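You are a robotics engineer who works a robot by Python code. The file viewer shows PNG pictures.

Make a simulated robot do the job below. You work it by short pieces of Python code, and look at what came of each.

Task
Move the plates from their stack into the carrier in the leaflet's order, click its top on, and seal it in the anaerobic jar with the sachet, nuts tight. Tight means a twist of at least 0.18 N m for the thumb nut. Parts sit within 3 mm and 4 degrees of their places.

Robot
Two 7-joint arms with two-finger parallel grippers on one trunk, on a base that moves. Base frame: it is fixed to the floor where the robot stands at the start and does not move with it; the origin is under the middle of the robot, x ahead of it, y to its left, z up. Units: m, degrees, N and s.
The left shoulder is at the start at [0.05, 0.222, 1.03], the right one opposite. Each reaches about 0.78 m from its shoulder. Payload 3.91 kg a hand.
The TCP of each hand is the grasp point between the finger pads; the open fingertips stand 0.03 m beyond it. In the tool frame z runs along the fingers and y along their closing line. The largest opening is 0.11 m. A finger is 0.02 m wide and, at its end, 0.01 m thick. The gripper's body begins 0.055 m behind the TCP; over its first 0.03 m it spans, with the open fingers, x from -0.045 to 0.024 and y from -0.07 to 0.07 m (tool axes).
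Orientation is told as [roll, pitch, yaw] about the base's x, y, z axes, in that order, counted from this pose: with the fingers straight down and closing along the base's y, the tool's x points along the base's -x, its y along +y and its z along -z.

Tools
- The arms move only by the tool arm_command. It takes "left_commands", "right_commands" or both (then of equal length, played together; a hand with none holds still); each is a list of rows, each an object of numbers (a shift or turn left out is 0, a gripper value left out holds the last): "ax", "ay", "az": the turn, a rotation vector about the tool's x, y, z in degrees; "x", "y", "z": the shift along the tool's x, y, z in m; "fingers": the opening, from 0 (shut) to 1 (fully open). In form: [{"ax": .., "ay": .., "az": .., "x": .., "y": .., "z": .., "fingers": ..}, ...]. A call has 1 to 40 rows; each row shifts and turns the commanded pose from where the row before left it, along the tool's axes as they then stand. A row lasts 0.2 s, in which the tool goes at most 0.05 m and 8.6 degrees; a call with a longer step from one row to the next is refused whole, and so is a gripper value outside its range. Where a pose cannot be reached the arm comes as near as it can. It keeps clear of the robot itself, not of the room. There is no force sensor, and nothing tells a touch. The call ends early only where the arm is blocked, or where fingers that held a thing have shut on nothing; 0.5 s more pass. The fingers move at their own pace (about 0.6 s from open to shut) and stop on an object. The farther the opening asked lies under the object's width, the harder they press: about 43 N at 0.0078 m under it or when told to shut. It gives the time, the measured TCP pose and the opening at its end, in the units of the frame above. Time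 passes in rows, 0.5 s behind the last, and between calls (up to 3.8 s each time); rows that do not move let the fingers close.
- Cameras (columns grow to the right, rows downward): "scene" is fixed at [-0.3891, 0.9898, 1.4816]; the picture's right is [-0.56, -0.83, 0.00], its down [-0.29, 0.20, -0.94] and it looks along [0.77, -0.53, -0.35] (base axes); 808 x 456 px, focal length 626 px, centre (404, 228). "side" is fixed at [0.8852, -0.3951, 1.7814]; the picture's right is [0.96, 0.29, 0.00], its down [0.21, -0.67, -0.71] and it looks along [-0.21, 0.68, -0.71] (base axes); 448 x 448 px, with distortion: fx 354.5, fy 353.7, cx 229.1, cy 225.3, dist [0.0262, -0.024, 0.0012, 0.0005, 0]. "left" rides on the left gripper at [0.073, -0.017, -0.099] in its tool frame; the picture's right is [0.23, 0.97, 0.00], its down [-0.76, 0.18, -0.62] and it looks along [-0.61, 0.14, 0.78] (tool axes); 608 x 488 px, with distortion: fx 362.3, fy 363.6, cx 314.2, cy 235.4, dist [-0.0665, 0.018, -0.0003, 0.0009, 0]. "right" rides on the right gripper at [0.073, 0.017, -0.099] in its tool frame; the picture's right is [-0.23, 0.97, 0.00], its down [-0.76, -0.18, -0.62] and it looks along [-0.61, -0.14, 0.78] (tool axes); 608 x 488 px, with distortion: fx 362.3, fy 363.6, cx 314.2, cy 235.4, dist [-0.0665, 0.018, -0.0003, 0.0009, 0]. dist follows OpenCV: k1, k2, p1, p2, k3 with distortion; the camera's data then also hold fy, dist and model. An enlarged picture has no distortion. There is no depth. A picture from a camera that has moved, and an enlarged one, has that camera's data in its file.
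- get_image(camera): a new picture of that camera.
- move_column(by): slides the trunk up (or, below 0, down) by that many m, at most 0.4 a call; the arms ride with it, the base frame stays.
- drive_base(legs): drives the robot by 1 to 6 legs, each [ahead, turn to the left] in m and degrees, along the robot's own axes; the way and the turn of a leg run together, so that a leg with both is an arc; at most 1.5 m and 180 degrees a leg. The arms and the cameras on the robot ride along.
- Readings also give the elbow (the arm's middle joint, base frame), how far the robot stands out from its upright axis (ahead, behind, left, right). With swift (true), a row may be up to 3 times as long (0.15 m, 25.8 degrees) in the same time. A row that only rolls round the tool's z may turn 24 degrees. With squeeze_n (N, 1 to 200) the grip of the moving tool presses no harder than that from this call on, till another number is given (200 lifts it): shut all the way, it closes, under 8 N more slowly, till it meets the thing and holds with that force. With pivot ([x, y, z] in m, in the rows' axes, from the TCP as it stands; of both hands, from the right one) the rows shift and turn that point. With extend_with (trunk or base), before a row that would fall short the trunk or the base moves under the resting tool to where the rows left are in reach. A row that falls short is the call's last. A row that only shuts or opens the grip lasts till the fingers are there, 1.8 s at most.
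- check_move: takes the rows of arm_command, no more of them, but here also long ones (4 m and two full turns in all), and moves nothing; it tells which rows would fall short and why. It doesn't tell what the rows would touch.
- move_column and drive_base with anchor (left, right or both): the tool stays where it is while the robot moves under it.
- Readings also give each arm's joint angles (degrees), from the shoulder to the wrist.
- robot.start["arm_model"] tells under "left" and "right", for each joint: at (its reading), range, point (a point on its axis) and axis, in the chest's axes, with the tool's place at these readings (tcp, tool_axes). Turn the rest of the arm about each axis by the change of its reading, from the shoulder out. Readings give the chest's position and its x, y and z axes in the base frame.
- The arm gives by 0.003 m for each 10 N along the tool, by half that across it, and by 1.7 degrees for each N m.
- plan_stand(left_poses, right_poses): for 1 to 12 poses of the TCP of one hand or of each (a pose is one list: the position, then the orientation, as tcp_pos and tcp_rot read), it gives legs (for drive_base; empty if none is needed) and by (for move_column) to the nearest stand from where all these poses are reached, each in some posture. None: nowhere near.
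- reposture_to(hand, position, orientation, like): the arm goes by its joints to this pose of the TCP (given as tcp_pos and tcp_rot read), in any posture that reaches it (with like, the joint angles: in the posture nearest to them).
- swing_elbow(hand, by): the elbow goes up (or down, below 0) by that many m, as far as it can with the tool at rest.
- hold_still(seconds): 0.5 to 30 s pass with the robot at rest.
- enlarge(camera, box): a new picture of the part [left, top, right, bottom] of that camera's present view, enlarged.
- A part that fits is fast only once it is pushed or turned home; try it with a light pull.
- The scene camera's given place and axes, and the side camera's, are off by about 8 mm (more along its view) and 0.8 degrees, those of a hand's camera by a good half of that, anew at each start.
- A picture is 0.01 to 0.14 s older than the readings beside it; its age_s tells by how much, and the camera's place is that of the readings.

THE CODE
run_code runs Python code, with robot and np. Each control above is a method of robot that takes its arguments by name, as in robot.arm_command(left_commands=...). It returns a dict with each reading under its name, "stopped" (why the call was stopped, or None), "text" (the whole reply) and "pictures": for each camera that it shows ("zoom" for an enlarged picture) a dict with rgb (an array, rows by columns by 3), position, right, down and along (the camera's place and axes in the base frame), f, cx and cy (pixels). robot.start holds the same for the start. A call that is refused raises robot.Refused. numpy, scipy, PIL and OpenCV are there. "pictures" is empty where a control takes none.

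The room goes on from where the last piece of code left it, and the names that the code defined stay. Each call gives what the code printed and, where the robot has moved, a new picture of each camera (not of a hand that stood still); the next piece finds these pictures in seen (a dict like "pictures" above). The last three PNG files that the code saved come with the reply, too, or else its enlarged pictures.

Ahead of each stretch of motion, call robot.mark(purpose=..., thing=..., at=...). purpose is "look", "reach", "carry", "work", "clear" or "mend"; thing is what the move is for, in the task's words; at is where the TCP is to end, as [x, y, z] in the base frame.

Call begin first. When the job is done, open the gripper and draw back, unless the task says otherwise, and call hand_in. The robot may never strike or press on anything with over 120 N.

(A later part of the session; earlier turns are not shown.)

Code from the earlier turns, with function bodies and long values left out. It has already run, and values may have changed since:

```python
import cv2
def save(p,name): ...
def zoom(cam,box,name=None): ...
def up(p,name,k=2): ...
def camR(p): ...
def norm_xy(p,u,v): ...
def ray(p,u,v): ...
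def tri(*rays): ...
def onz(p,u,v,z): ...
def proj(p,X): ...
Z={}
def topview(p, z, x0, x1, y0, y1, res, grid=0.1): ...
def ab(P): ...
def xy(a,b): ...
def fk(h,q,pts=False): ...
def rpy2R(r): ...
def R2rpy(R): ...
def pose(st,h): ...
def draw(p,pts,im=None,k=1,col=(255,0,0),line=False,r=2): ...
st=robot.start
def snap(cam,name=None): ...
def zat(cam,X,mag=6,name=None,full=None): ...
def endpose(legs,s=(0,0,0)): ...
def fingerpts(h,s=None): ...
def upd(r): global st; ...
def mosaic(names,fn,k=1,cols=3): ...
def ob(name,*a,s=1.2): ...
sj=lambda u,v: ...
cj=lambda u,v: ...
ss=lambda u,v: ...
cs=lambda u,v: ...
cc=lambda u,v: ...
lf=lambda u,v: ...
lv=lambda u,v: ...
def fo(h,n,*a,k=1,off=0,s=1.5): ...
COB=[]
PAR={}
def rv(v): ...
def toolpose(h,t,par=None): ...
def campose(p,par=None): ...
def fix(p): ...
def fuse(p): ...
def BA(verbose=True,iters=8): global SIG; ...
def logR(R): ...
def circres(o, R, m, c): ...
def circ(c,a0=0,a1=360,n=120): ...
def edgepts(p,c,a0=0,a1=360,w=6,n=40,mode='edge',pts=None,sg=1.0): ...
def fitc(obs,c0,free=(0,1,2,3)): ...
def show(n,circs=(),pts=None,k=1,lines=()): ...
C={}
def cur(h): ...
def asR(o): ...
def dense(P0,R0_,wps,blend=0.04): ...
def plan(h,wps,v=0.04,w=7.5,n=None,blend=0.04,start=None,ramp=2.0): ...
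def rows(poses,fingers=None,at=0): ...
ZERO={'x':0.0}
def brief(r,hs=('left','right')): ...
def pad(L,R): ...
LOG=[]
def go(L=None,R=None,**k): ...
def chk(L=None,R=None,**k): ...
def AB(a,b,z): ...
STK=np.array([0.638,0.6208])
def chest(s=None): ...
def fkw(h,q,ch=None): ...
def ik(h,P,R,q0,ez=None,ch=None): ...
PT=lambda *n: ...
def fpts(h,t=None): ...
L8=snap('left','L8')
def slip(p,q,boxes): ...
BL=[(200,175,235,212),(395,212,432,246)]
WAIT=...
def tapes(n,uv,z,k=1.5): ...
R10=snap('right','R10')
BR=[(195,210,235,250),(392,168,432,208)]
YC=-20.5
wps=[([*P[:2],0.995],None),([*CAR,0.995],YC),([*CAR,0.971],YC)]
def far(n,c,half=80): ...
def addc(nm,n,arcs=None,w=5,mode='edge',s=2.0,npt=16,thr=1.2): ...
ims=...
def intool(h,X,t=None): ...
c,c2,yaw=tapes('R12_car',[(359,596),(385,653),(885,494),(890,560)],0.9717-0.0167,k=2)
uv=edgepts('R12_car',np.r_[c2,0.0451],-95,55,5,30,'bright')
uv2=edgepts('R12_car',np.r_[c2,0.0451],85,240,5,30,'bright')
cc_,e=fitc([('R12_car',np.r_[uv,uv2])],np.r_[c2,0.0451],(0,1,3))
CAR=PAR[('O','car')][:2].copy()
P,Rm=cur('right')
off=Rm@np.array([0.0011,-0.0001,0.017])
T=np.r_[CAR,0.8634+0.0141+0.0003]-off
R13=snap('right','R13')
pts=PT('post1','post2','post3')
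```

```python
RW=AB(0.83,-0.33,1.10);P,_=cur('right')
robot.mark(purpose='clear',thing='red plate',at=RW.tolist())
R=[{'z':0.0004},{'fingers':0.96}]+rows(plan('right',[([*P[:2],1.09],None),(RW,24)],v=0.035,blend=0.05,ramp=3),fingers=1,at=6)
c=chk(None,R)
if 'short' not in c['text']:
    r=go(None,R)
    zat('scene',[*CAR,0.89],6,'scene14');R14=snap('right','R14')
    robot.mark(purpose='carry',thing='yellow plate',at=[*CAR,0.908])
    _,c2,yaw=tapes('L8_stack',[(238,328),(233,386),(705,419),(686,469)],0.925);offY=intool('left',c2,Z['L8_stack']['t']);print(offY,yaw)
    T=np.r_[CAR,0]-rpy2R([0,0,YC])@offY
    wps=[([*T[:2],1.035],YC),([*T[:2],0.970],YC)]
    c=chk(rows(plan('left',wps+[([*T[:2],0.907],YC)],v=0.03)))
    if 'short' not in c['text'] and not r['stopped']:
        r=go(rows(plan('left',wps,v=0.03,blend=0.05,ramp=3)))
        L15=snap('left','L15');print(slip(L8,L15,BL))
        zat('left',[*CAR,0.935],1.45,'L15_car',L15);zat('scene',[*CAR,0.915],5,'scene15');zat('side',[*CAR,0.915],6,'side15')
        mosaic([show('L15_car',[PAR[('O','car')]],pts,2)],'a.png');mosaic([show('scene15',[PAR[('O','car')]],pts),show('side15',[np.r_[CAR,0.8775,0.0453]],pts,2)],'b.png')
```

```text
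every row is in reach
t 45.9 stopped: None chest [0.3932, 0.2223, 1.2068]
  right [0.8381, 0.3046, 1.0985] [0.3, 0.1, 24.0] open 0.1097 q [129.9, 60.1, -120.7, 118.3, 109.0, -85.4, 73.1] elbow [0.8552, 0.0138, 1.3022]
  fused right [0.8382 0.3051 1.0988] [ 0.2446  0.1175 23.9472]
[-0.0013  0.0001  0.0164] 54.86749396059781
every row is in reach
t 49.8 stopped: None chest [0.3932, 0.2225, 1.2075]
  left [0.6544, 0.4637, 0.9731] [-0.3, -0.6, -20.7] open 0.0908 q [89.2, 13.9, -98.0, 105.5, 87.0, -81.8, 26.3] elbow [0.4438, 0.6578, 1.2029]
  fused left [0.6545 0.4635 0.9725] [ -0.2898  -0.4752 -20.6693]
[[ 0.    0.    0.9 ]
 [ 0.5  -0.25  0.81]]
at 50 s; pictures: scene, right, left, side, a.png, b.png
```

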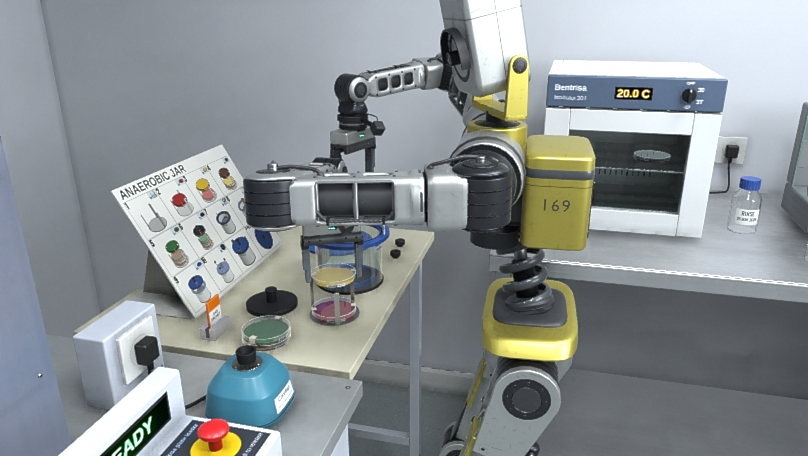

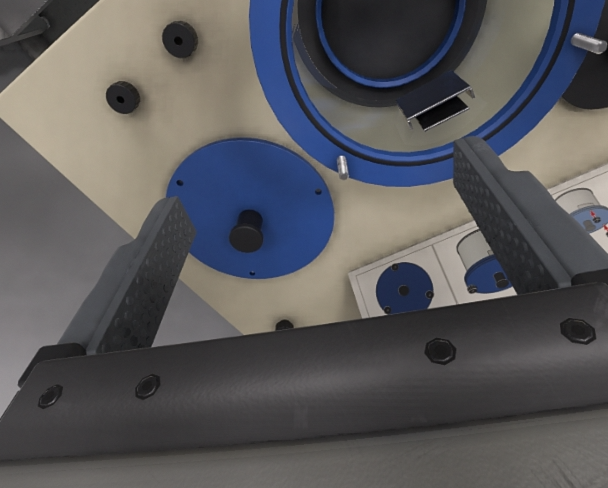

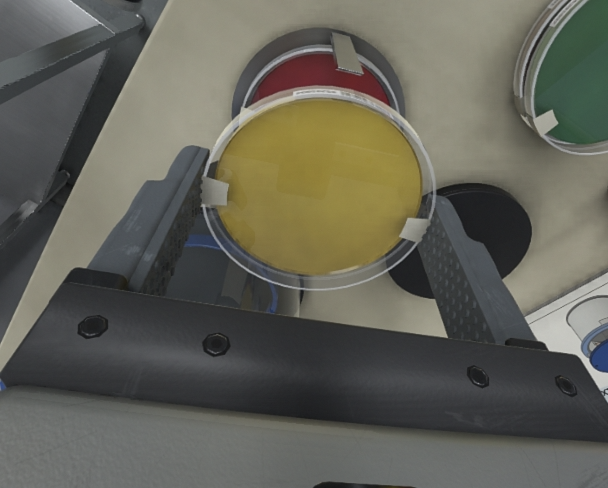

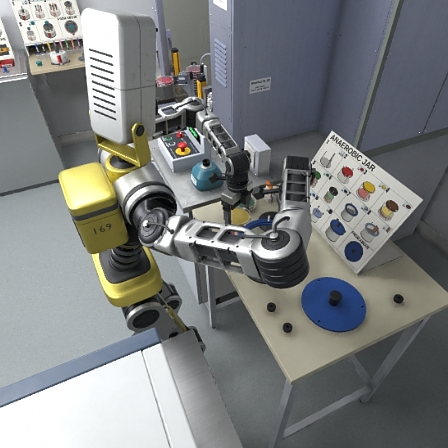

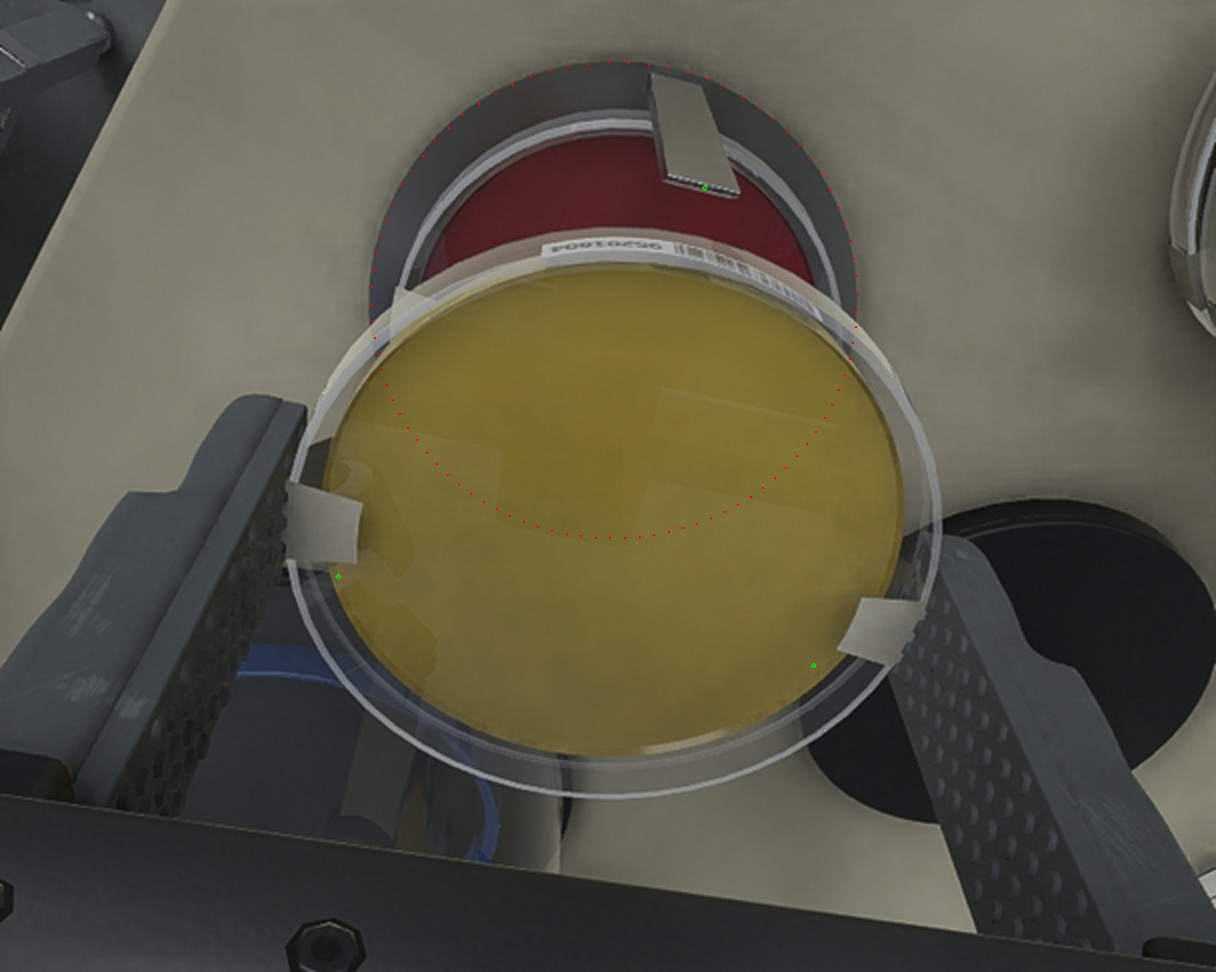

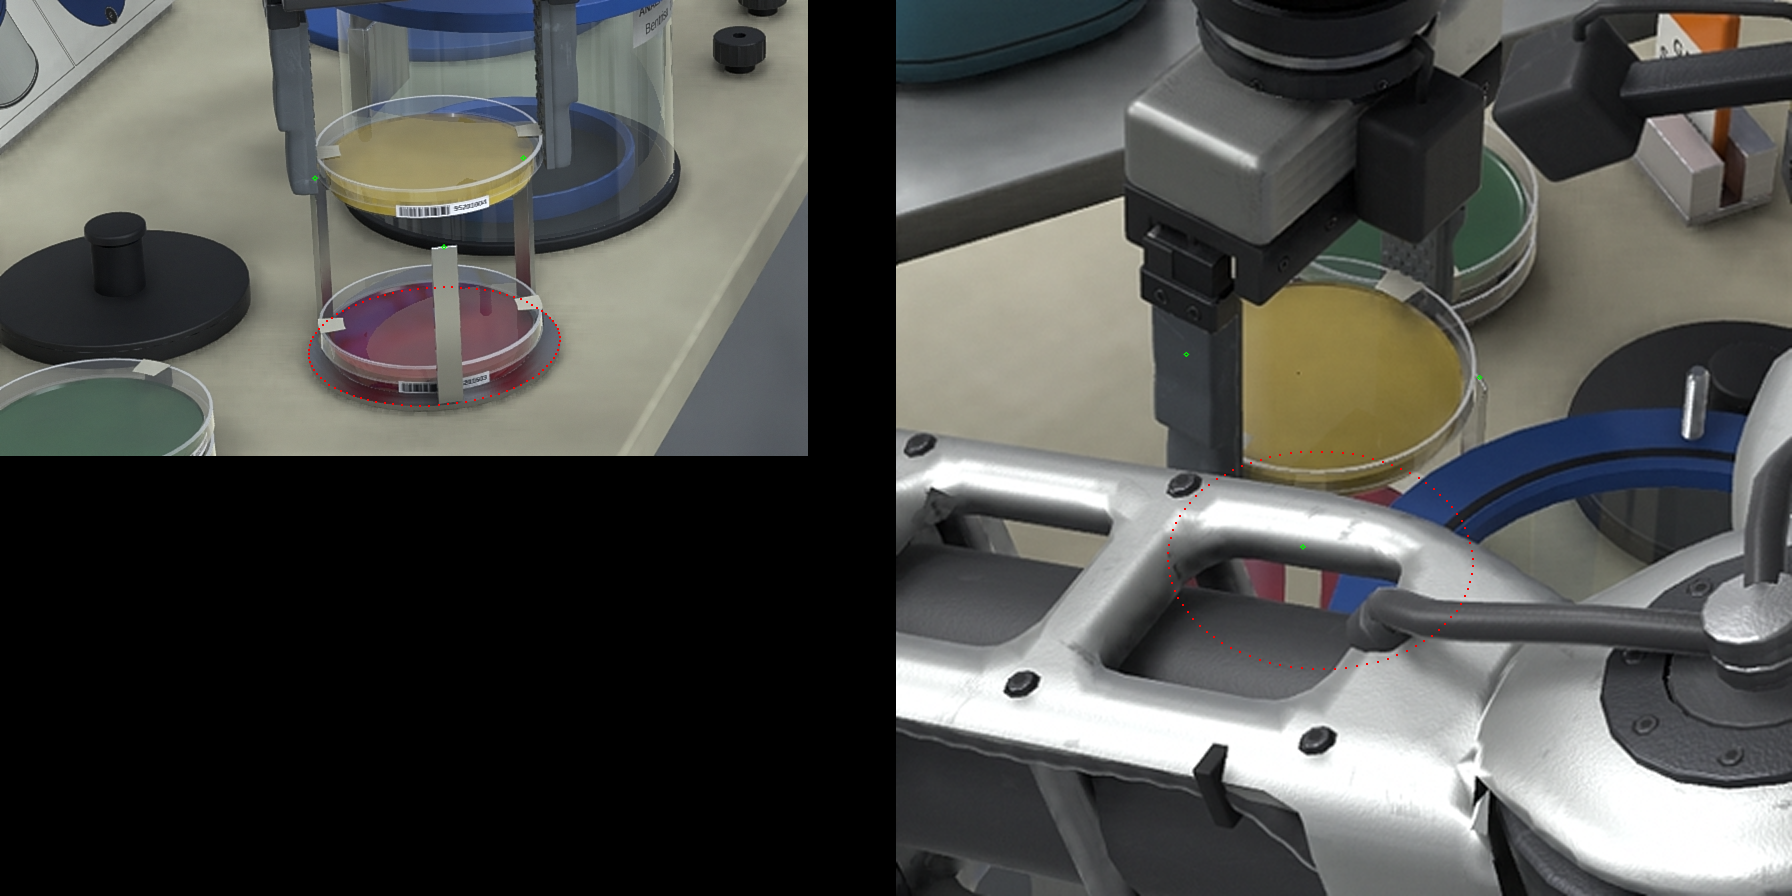

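```python
R15=snap('right','R15')
zat('right',[1.009,0.268,0.87],3,'R15_lid',R15);zat('right',[0.865,0.17,0.875],4,'R15_nuts',R15);zat('right',[0.832,0.398,0.94],5,'R15_pocket',R15);zat('right',[0.864,0.33,0.995],6,'R15_C',R15);zat('right',[0.767,0.4385,0.995],6,'R15_A',R15);zat('right',[0.80,0.356,0.877],2.5,'R15_ring',R15)
def integ(P,R,rs):
    for w in rs or []:
        P=P+R@np.array([w.get(k,0) for k in 'xyz']);R=R@rv(np.radians([w.get(k,0) for k in('ax','ay','az')]))
    return P,R
for h,i,t0 in(('left',0,16.2),('right',1,7.0)):
    P,Rm=toolpose(h,t0)
    for e in LOG:
        if e[3]>t0 and e[i]:
            P,Rm=integ(P,Rm,e[i]);Pa,Ra=toolpose(h,e[3]);print(h,e[3],'cmd',P,R2rpy(Rm).round(2),'err',((Pa-P)*1000).round(1),np.degrees(logR(Ra@Rm.T)).round(2))
pp=PT('H2','H3','nut1','nut2','pk1','pk2','pk3','pk4','studA','studC')
mosaic([show(n,[C['lid'],C['ring']],pp) for n in('R15_lid','R15_nuts','R15_pocket','R15_C','R15_A','R15_ring')],'a.png')
```

```text
left 22.7 cmd [0.6377 0.6215 0.965 ] [ 0.    0.   55.04] err [-0.3  1.6  0.3] [ 0.12  0.07 -0.1 ]
left 24.7 cmd [0.638  0.6199 0.9332] [-0.13  0.06 55.14] err [-0.9  1.1 -1.5] [ 0.29  0.1  -0.16]
left 25.8 cmd [0.638  0.6199 0.9412] [-0.13  0.06 55.14] err [-1.5  1.2 -0.4] [ 0.29  0.1  -0.22]
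left 27.1 cmd [0.6379 0.62   0.9754] [-0.13  0.06 55.14] err [-1.7  0.9  0.2] [ 0.26  0.08 -0.17]
left 30.5 cmd [0.4107 0.7117 1.039 ] [-0.24  0.13 45.17] err [0.7 0.9 0.7] [0.34 0.21 0.13]
left 49.8 cmd [0.6549 0.4621 0.9715] [ -0.22  -0.29 -20.69] err [-0.4  1.4  1.1] [-0.13 -0.15  0.02]
right 33.1 cmd [0.6382 0.6206 0.95  ] [ 0.   -0.01 44.02] err [-0.4  0.6  0.6] [-0.16 -0.22 -0.25]
right 35.3 cmd [0.6397 0.6202 0.9181] [ 0.25  0.05 44.27] err [0.4 0.8 0.3] [ 0.1   0.06 -0.06]
right 36.2 cmd [0.6398 0.6202 0.9261] [ 0.25  0.05 44.27] err [ 0.1 -0.4 -0. ] [ 0.05  0.05 -0.02]
right 39.7 cmd [0.6573 0.4641 0.9712] [ -0.04  -0.06 -20.48] err [-0.1 -0.2  0.5] [-0.14 -0.    0.08]
right 41.9 cmd [0.6589 0.4638 0.8943] [ -0.04  -0.06 -20.48] err [0.6 0.  0.5] [-0.18 -0.01  0.08]
right 45.9 cmd [0.8384 0.3049 1.0986] [ 0.16 -0.06 23.92] err [-0.2  0.2  0.2] [-0.    0.2   0.03]
at 50 s; pictures: a.png
```

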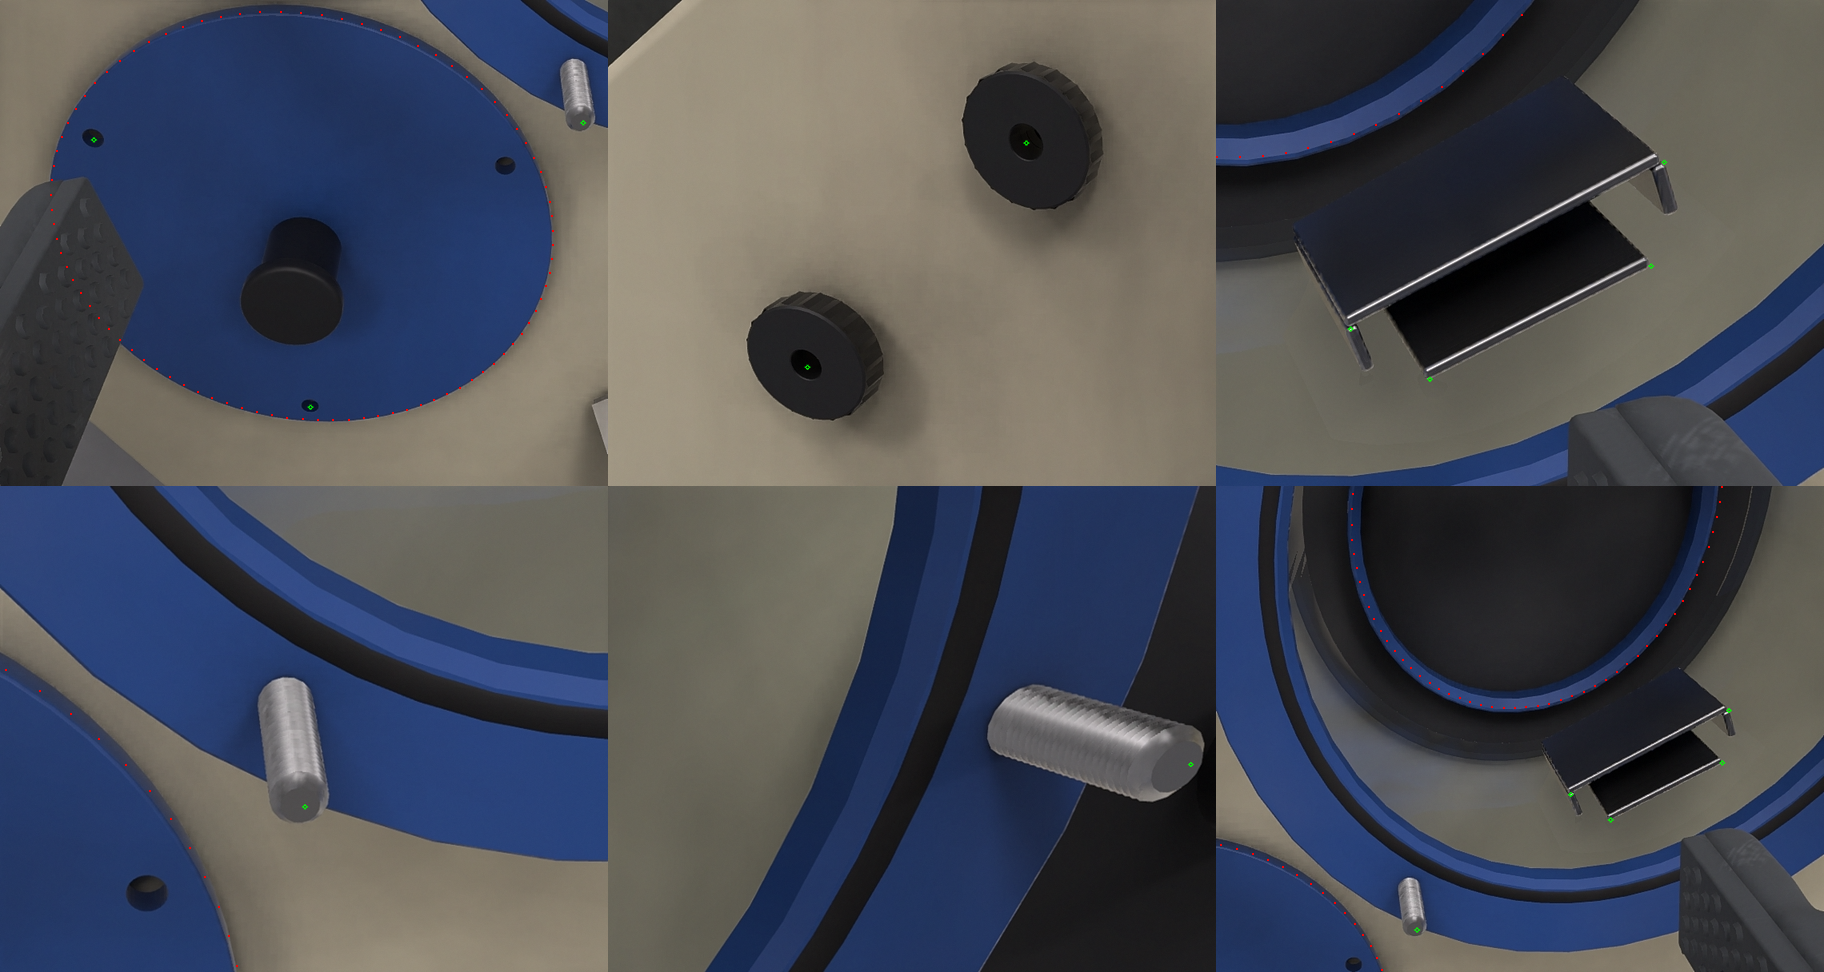

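```python
ob('H1',('R15_lid',505,165.5),('side0_lid',143.5,99.5));ob('H2',('R15_lid',310,405.5));ob('H3',('R15_lid',93,138))
ob('nut1',('R15_nuts',418,142));ob('nut2',('R15_nuts',198,364.5))
ob('studC',('R15_C',300,317),s=1.5);ob('studA',('R15_A',1177-608,767-486),s=2)
ob('pk1',('R15_pocket',1348-1216,324),s=2.5);ob('pk2',('R15_pocket',1658-1216,159),s=2.5);ob('pk3',('R15_pocket',1427-1216,374),s=2.5);ob('pk4',('R15_pocket',1646-1216,261),s=2.5)
ob('post1',('L15_car',702/2,186/2),s=1.5);addc('car','L15_car',[(85,145),(172,235)],npt=10)
BA(False);print(PAR[('O','car')],PAR['fing'],cur('left')[0],PAR[('C','left')],PAR[('C','right')])
CMDR={'left':rpy2R([-0.13,-0.25,-20.72]),'right':rpy2R([0.12,0.0,23.92])}
_plan=plan
def plan(h,wps,**k):
    k.setdefault('start',(cur(h)[0],CMDR[h]));return _plan(h,wps,**k)
_go=go
def go(L=None,R=None,**k):
    r=_go(L,R,**k)
    for h,x in(('left',L),('right',R)):
        if x:
            Rm=cur(h)[1];Rc=integ(np.zeros(3),CMDR[h],x)[1]
            CMDR[h]=Rm if r['stopped'] else rv(GAIN*logR(Rm@Rc.T))@Rc
    return r
GAIN=0.2
_,c2,yaw=tapes('L15_car',[(363,502),(358,563),(861,598),(838,649)],0.956,k=2);offY=intool('left',c2);print(offY,c2)
CAR=PAR[('O','car')][:2].copy();FLO=PAR[('O','car')][2]
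T=np.r_[CAR,FLO+2*0.0141+0.0002]-rpy2R([0,0,YC])@offY;print(T)
robot.mark(purpose='carry',thing='yellow plate',at=T.tolist())
r=go(rows(plan('left',[([*T[:2],0.967],YC),(T,YC)],v=0.012,blend=0.003)))
L16=snap('left','L16');print(slip(L15,L16,BL))
zat('left',[*CAR,0.89],1.45,'L16_car',L16);zat('scene',[*CAR,0.89],6,'scene16')
mosaic([show('L16_car',[PAR[('O','car')]],pts,1.5),show('scene16',[PAR[('O','car')],np.r_[CAR,FLO+0.0282,0.0453]],pts)],'a.png')
```

```text
car L15_car 19 / 20 0.2 [-0.29 -0.29]
chi2 171.3 dof 440 bad [(('ho2', 'scene0_sach'), np.float64(3.4))]
[0.6576 0.4636 0.8632 0.0518] [0.0096 0.001  0.0292] [0.6546 0.4636 0.9725] [ 0.0065 -0.004  -0.0027 -0.0071 -0.0055 -0.0017] [ 0.0024 -0.0006  0.0015 -0.0041  0.     -0.0091]
[-0.0009  0.0001  0.0162] [0.6556 0.4633 0.9564]
[0.6567 0.4638 0.9077]
t 51.7 stopped: None chest [0.3939, 0.2214, 1.2081]
  left [0.6566, 0.4637, 0.906] [0.0, 0.0, -20.7] open 0.0908 q [83.5, 11.8, -104.2, 101.2, 80.5, -76.1, 25.8] elbow [0.4517, 0.65, 1.1703]
  fused left [0.6565 0.4633 0.9064] [ -0.0224   0.0333 -20.6529]
[[ 0.    0.    0.92]
 [-0.25  0.    0.96]]
at 52 s; pictures: scene, left, side, a.png
```

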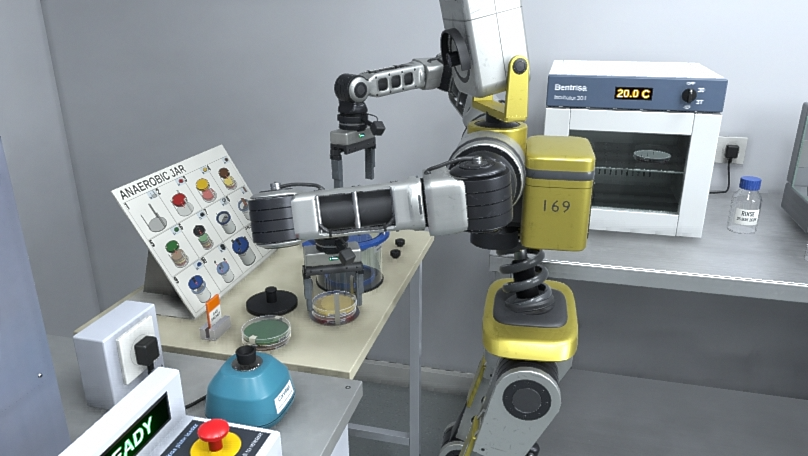

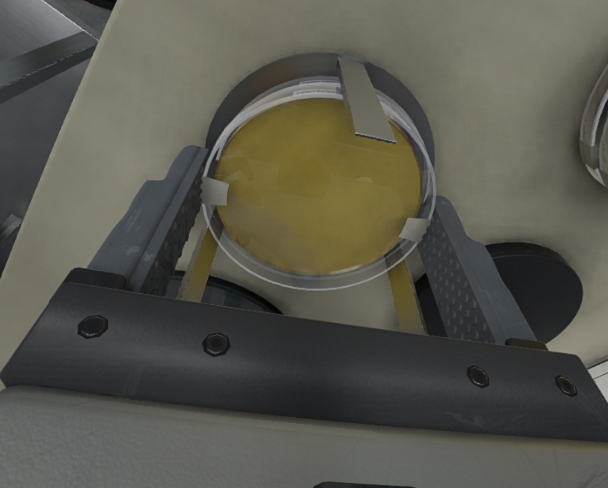

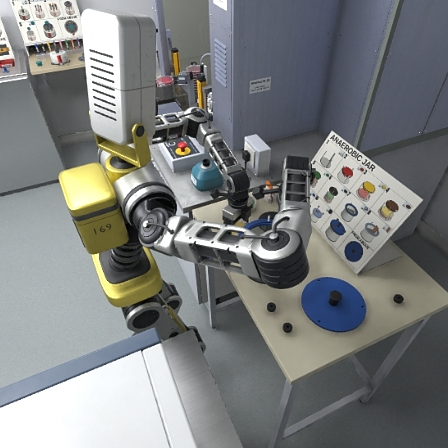

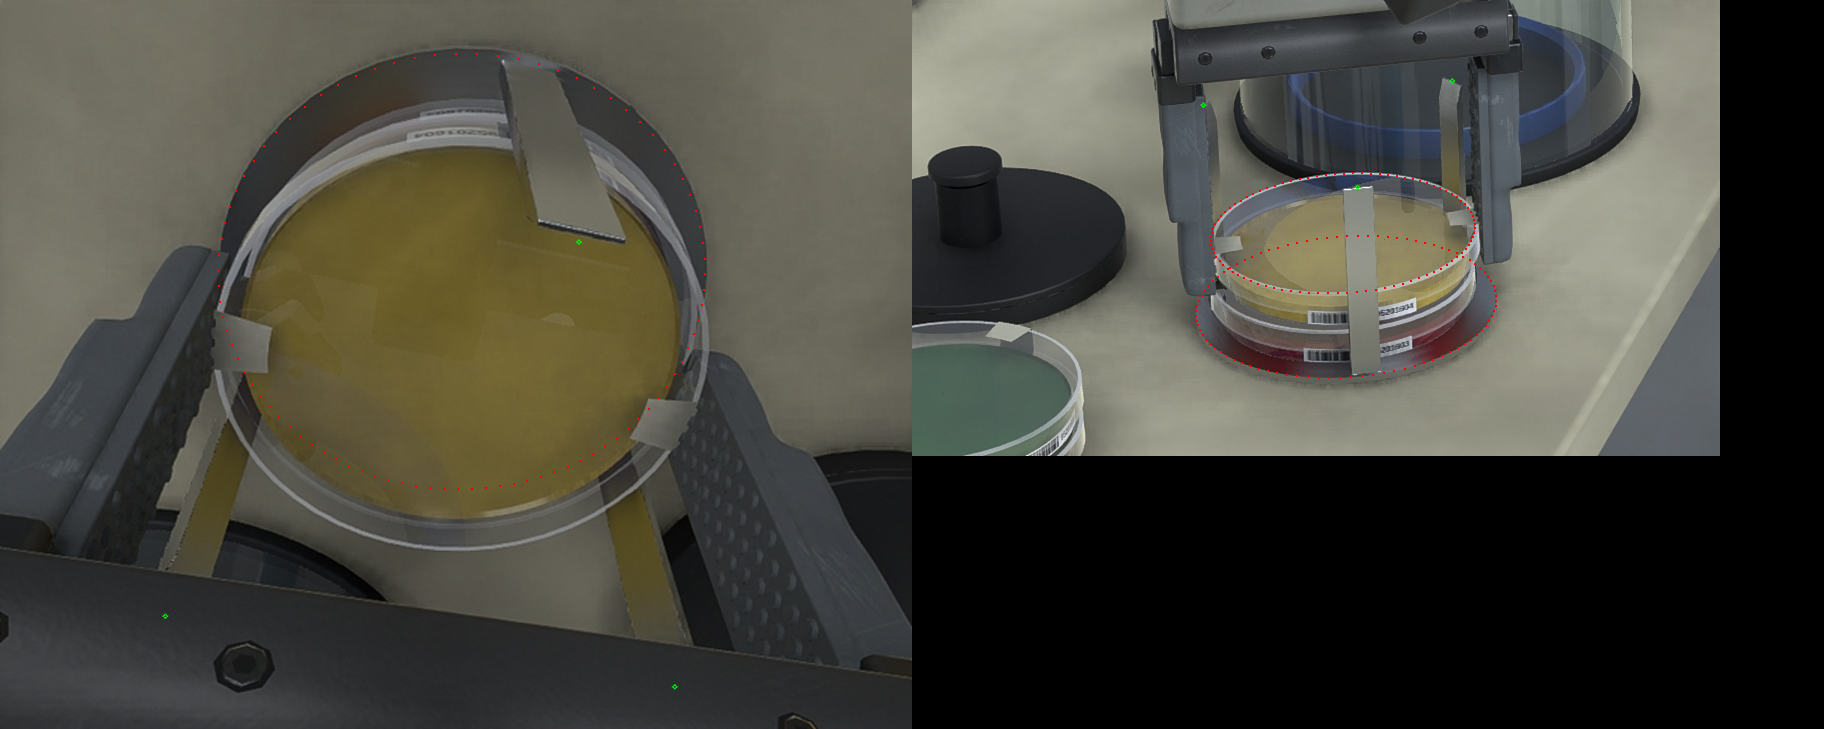

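```python
P,_=cur('left');G=np.array([0.6388,0.6203])
robot.mark(purpose='reach',thing='green plate',at=[*G,0.905])
L=[{'z':0.0004},{'fingers':1.0}]+rows(plan('left',[([*P[:2],1.0],None),([*G,1.0],34),([*G,0.934],34)],v=0.035,blend=0.035,ramp=2.5))
r=go(L)
L17=snap('left','L17');zat('left',[*STK,0.886],2.2,'L17_stack',L17);zat('scene',[*STK,0.9],6,'scene17');zat('scene',[*CAR,0.89],6,'scene17c')
gr=np.r_[G,0.8882,0.0453]
mosaic([show('L17_stack',[gr],None,1.5),np.vstack([show('scene17',[gr],fpts('left')),show('scene17c',[PAR[('O','car')]])])],'a.png')
```

```text
t 55.5 stopped: None chest [0.3939, 0.2215, 1.2076]
  left [0.639, 0.6205, 0.932] [-0.1, 0.0, 34.0] open 0.1097 q [86.7, 30.1, -101.5, 94.0, 86.3, -76.9, 53.7] elbow [0.3674, 0.6977, 1.1885]
  fused left [0.6389 0.621  0.9328] [-0.1747  0.0198 34.0533]
at 56 s; pictures: scene, left, side, a.png
```

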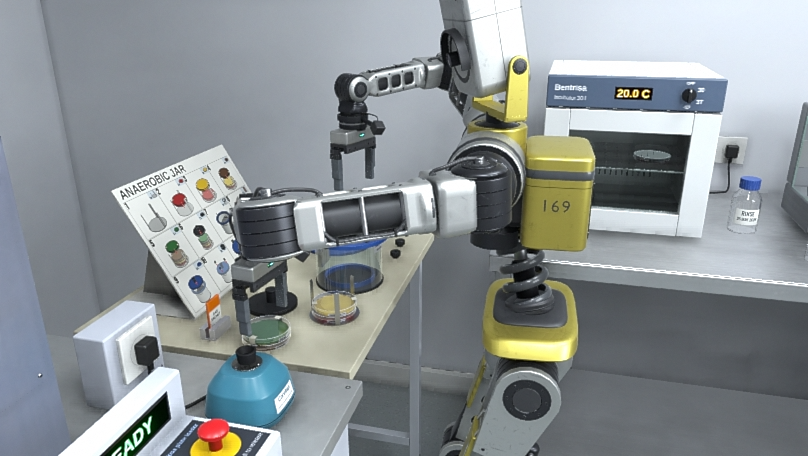

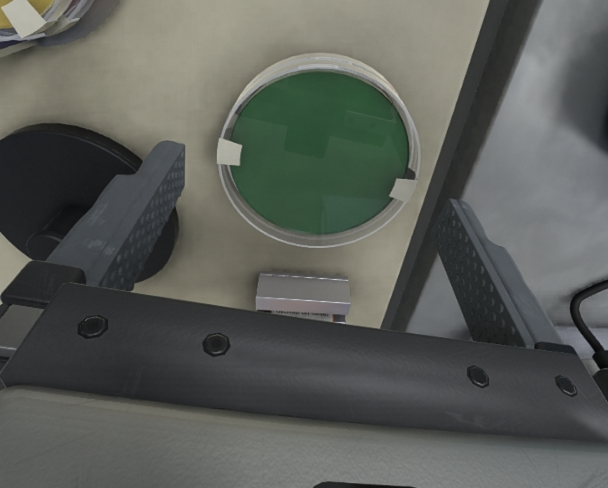

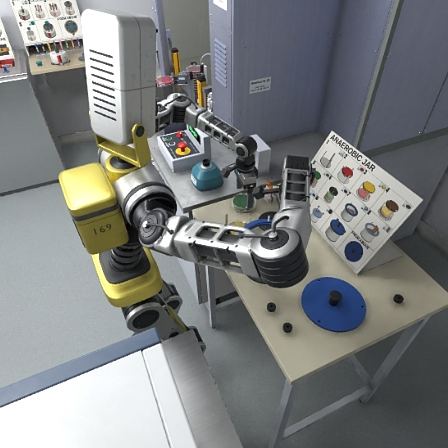

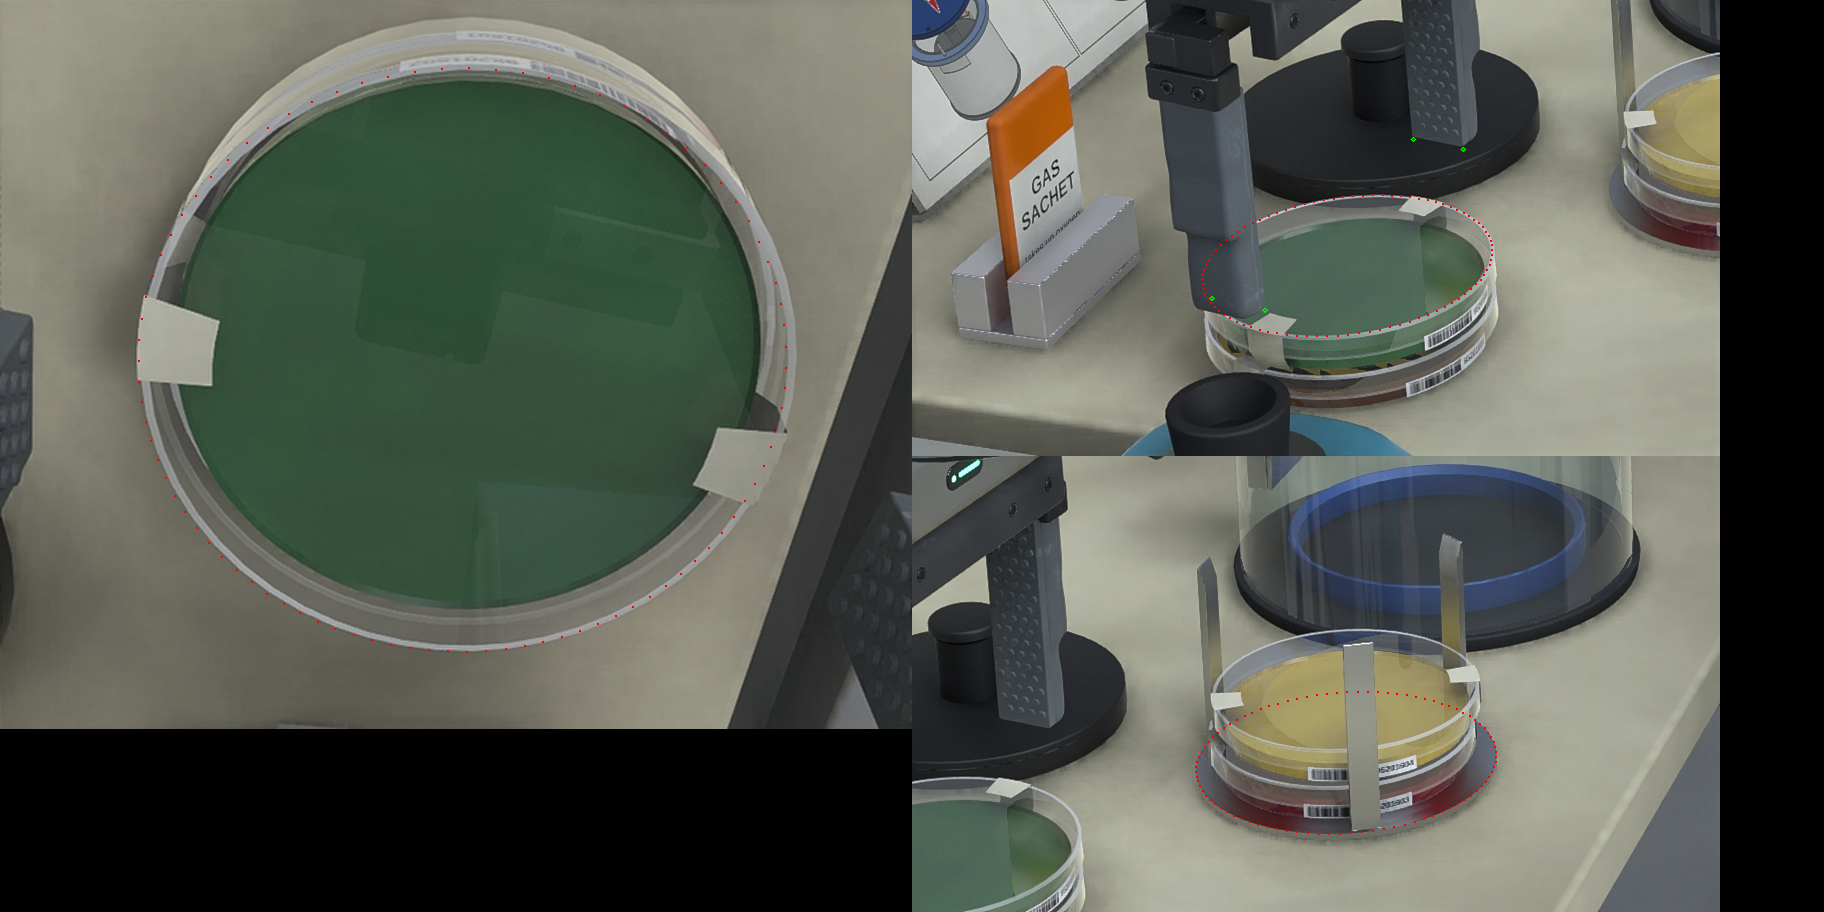

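```python
c,c2,yaw=tapes('L17_stack',[(220,322),(212,386),(717,428),(693,485)],0.8884);print(c,c2,yaw)
c=0.3*c+0.7*c2;assert abs(c[2]-0.8884)<0.002
r=go(rows(plan('left',[([*c[:2],c[2]+0.0168],yaw)],v=0.02))+[ZERO,{'fingers':0.0}],squeeze_n=30)
L18=snap('left','L18')
robot.mark(purpose='carry',thing='green plate',at=WAIT.tolist())
r=go([{'z':-0.002},{'z':-0.005},{'z':-0.005}])
s=slip(L18,snap('left'),BL);print(s)
p=zat('scene',[*STK,0.9],6,'scene19')
d=slip(Z['scene17'],p,[(490,355,560,400)]);print('brown label',d)
if not r['stopped'] and np.abs(s[:,:2]).max()<=0.5 and np.abs(d[0,:2]).max()<3 and d[0,2]>0.8:
    P,_=cur('left');B=np.array([0.6388,0.6203])
    L=rows(plan('left',[([*P[:2],1.04],None),(WAIT,34)],v=0.028,blend=0.06,ramp=3))
    R=[ZERO]*3+rows(plan('right',[([*B,1.06],24),([*B,0.921],24)],v=0.04,blend=0.07,ramp=3));print(len(L),len(R))
    c=chk(L,R)
    if 'short' not in c['text']:
        robot.mark(purpose='reach',thing='brown plate',at=[*B,0.892])
        r=go(L,R);print(slip(L18,snap('left'),BL))
        R20=snap('right','R20');zat('right',[*STK,0.872],2.2,'R20_stack',R20);zat('left',[*STK,0.89],3,'L20_stack')
        br=np.r_[B,0.8743,0.0453]
        mosaic([show('R20_stack',[br],None,1.5),show('L20_stack',[br],np.r_[fpts('right'),PT('ho1','ho2')],1.5)],'a.png')
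```

```text
[0.6378 0.6204 0.8884] [0.6382 0.6209 0.8873] 33.92078871257327
t 57.3 stopped: None chest [0.394, 0.2214, 1.2076]
  left [0.6396, 0.6199, 0.9052] [-0.1, 0.0, 34.0] open 0.0908 q [83.7, 29.4, -102.5, 92.4, 83.8, -74.5, 53.6] elbow [0.3701, 0.695, 1.1726]
  fused left [0.6386 0.6198 0.9054] [-0.1581 -0.0628 34.0241]
t 58.3 stopped: None chest [0.394, 0.2215, 1.2076]
  left [0.6402, 0.6207, 0.9171] [-0.1, -0.1, 34.0] open 0.0908 q [84.8, 29.8, -101.8, 93.3, 84.5, -75.8, 53.8] elbow [0.3681, 0.696, 1.1786]
  fused left [0.6392 0.6202 0.9169] [-0.1219 -0.0932 33.9969]
[[0.   0.   1.  ]
 [0.   0.   0.99]]
brown label [[0.   0.   0.98]]
16 19
every row is in reach
t 62.5 stopped: None chest [0.3938, 0.2246, 1.2087]
  left [0.4091, 0.7131, 1.0412] [0.1, -0.1, 34.0] open 0.0908 q [97.7, 78.9, -93.9, 119.9, 93.0, -92.5, 30.2] elbow [0.1229, 0.6736, 1.2182]
  right [0.6401, 0.6192, 0.9213] [0.2, 0.1, 23.8] open 0.1097 q [92.4, -13.5, -116.8, 58.4, 107.2, -68.1, 89.1] elbow [0.728, 0.3647, 1.213]
  fused left [0.409  0.7134 1.0416] [ 0.1171 -0.0573 33.9924]
  fused right [0.6397 0.6197 0.9205] [ 0.1283  0.0423 23.7991]
[[0.25 0.   0.89]
 [0.   0.   0.95]]
at 62 s; pictures: scene, right, left, side, a.png
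```

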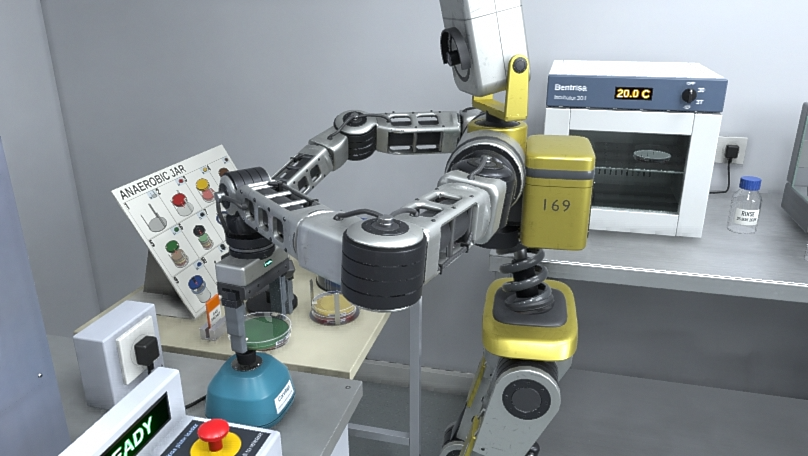

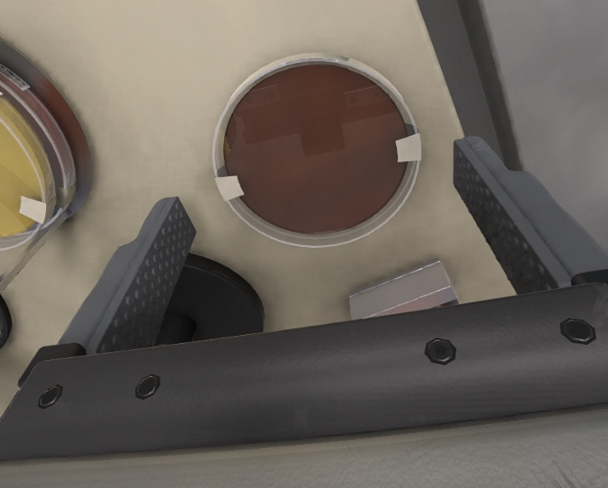

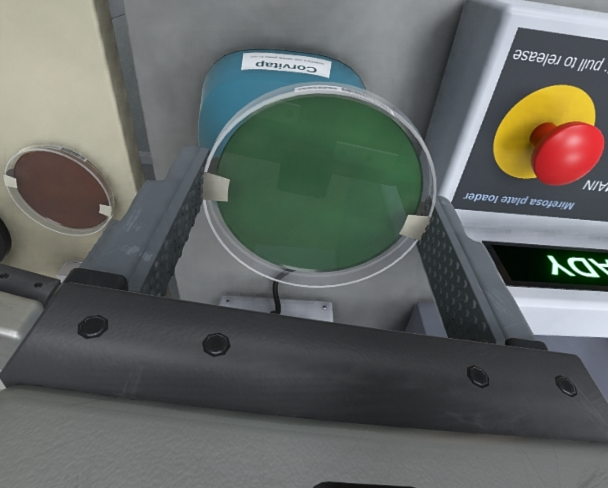

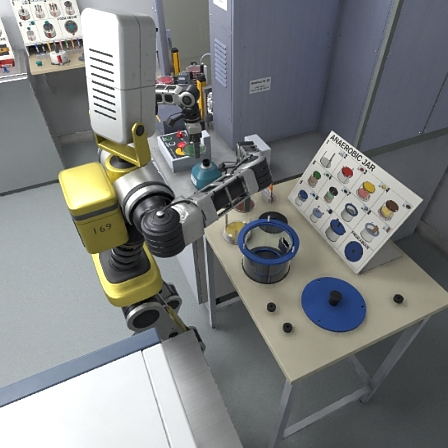

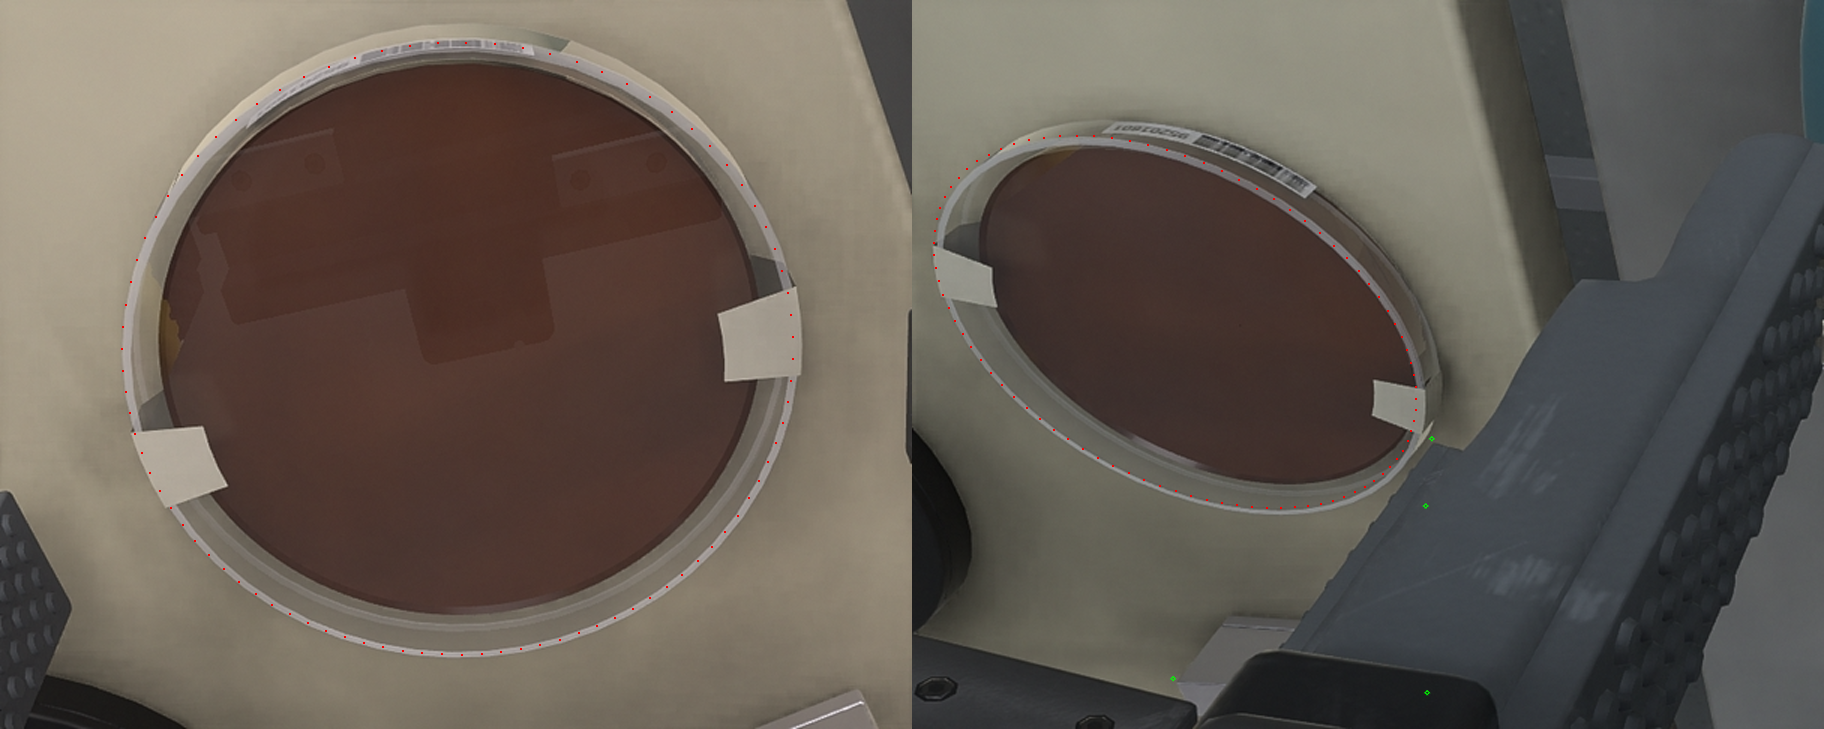

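```python
c,c2,yaw=tapes('R20_stack',[(203,426),(228,486),(718,314),(725,381)],0.8745);print(c,c2,yaw)
c=0.3*c+0.7*c2;assert abs(c[2]-0.8745)<0.002
r=go(None,rows(plan('right',[([*c[:2],c[2]+0.0172],yaw)],v=0.02))+[ZERO,{'fingers':0.0}],squeeze_n=30)
R21=snap('right','R21')
robot.mark(purpose='carry',thing='brown plate',at=[*CAR,0.922])
r=go(None,[{'z':-0.002},{'z':-0.005},{'z':-0.005}])
s=slip(R21,snap('right'),BR);print(s,slip(R10,R21,BR))
if not r['stopped'] and np.abs(s[:,:2]).max()<=0.5:
    P,_=cur('right')
    r=go(None,rows(plan('right',[([*P[:2],0.995],None),([*CAR,0.995],YC),([*CAR,0.971],YC)],v=0.028,blend=0.04)))
    R22=snap('right','R22');print(slip(R21,R22,BR))
    zat('right',[*CAR,0.935],1.45,'R22_car',R22)
    mosaic([show('R22_car',[PAR[('O','car')]],pts,2)],'a.png')
```

```text
[0.6389 0.6207 0.8745] [0.6394 0.6208 0.8734] 24.479424723679386
t 64.3 stopped: None chest [0.3939, 0.2246, 1.2087]
  right [0.6388, 0.6209, 0.8899] [0.3, 0.1, 24.2] open 0.0906 q [88.0, -14.9, -118.0, 54.7, 105.2, -66.4, 87.5] elbow [0.7173, 0.3666, 1.1897]
  fused right [0.6385 0.6215 0.8899] [ 0.218   0.0556 24.3039]
t 65.2 stopped: None chest [0.3939, 0.2246, 1.2087]
  right [0.6388, 0.6212, 0.9044] [0.3, 0.1, 24.2] open 0.0906 q [89.6, -14.2, -116.9, 56.2, 105.4, -67.5, 88.1] elbow [0.7227, 0.366, 1.2006]
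  fused right [0.639  0.6211 0.9042] [ 0.2598  0.0855 24.2542]
[[0.   0.   0.99]
 [0.   0.   0.99]] [[0.5  2.75 0.95]
 [0.75 2.5  0.88]]
t 68.3 stopped: None chest [0.3932, 0.2218, 1.2086]
  right [0.6581, 0.4635, 0.9708] [0.1, 0.0, -20.4] open 0.0906 q [112.9, 10.4, -122.9, 109.1, 104.8, -57.1, 152.9] elbow [0.807, 0.2704, 1.3127]
  fused right [0.6581 0.4642 0.9713] [  0.0491  -0.0202 -20.3795]
[[0.   0.   0.89]
 [0.   0.   0.97]]
at 68 s; pictures: scene, right, side, a.png
```

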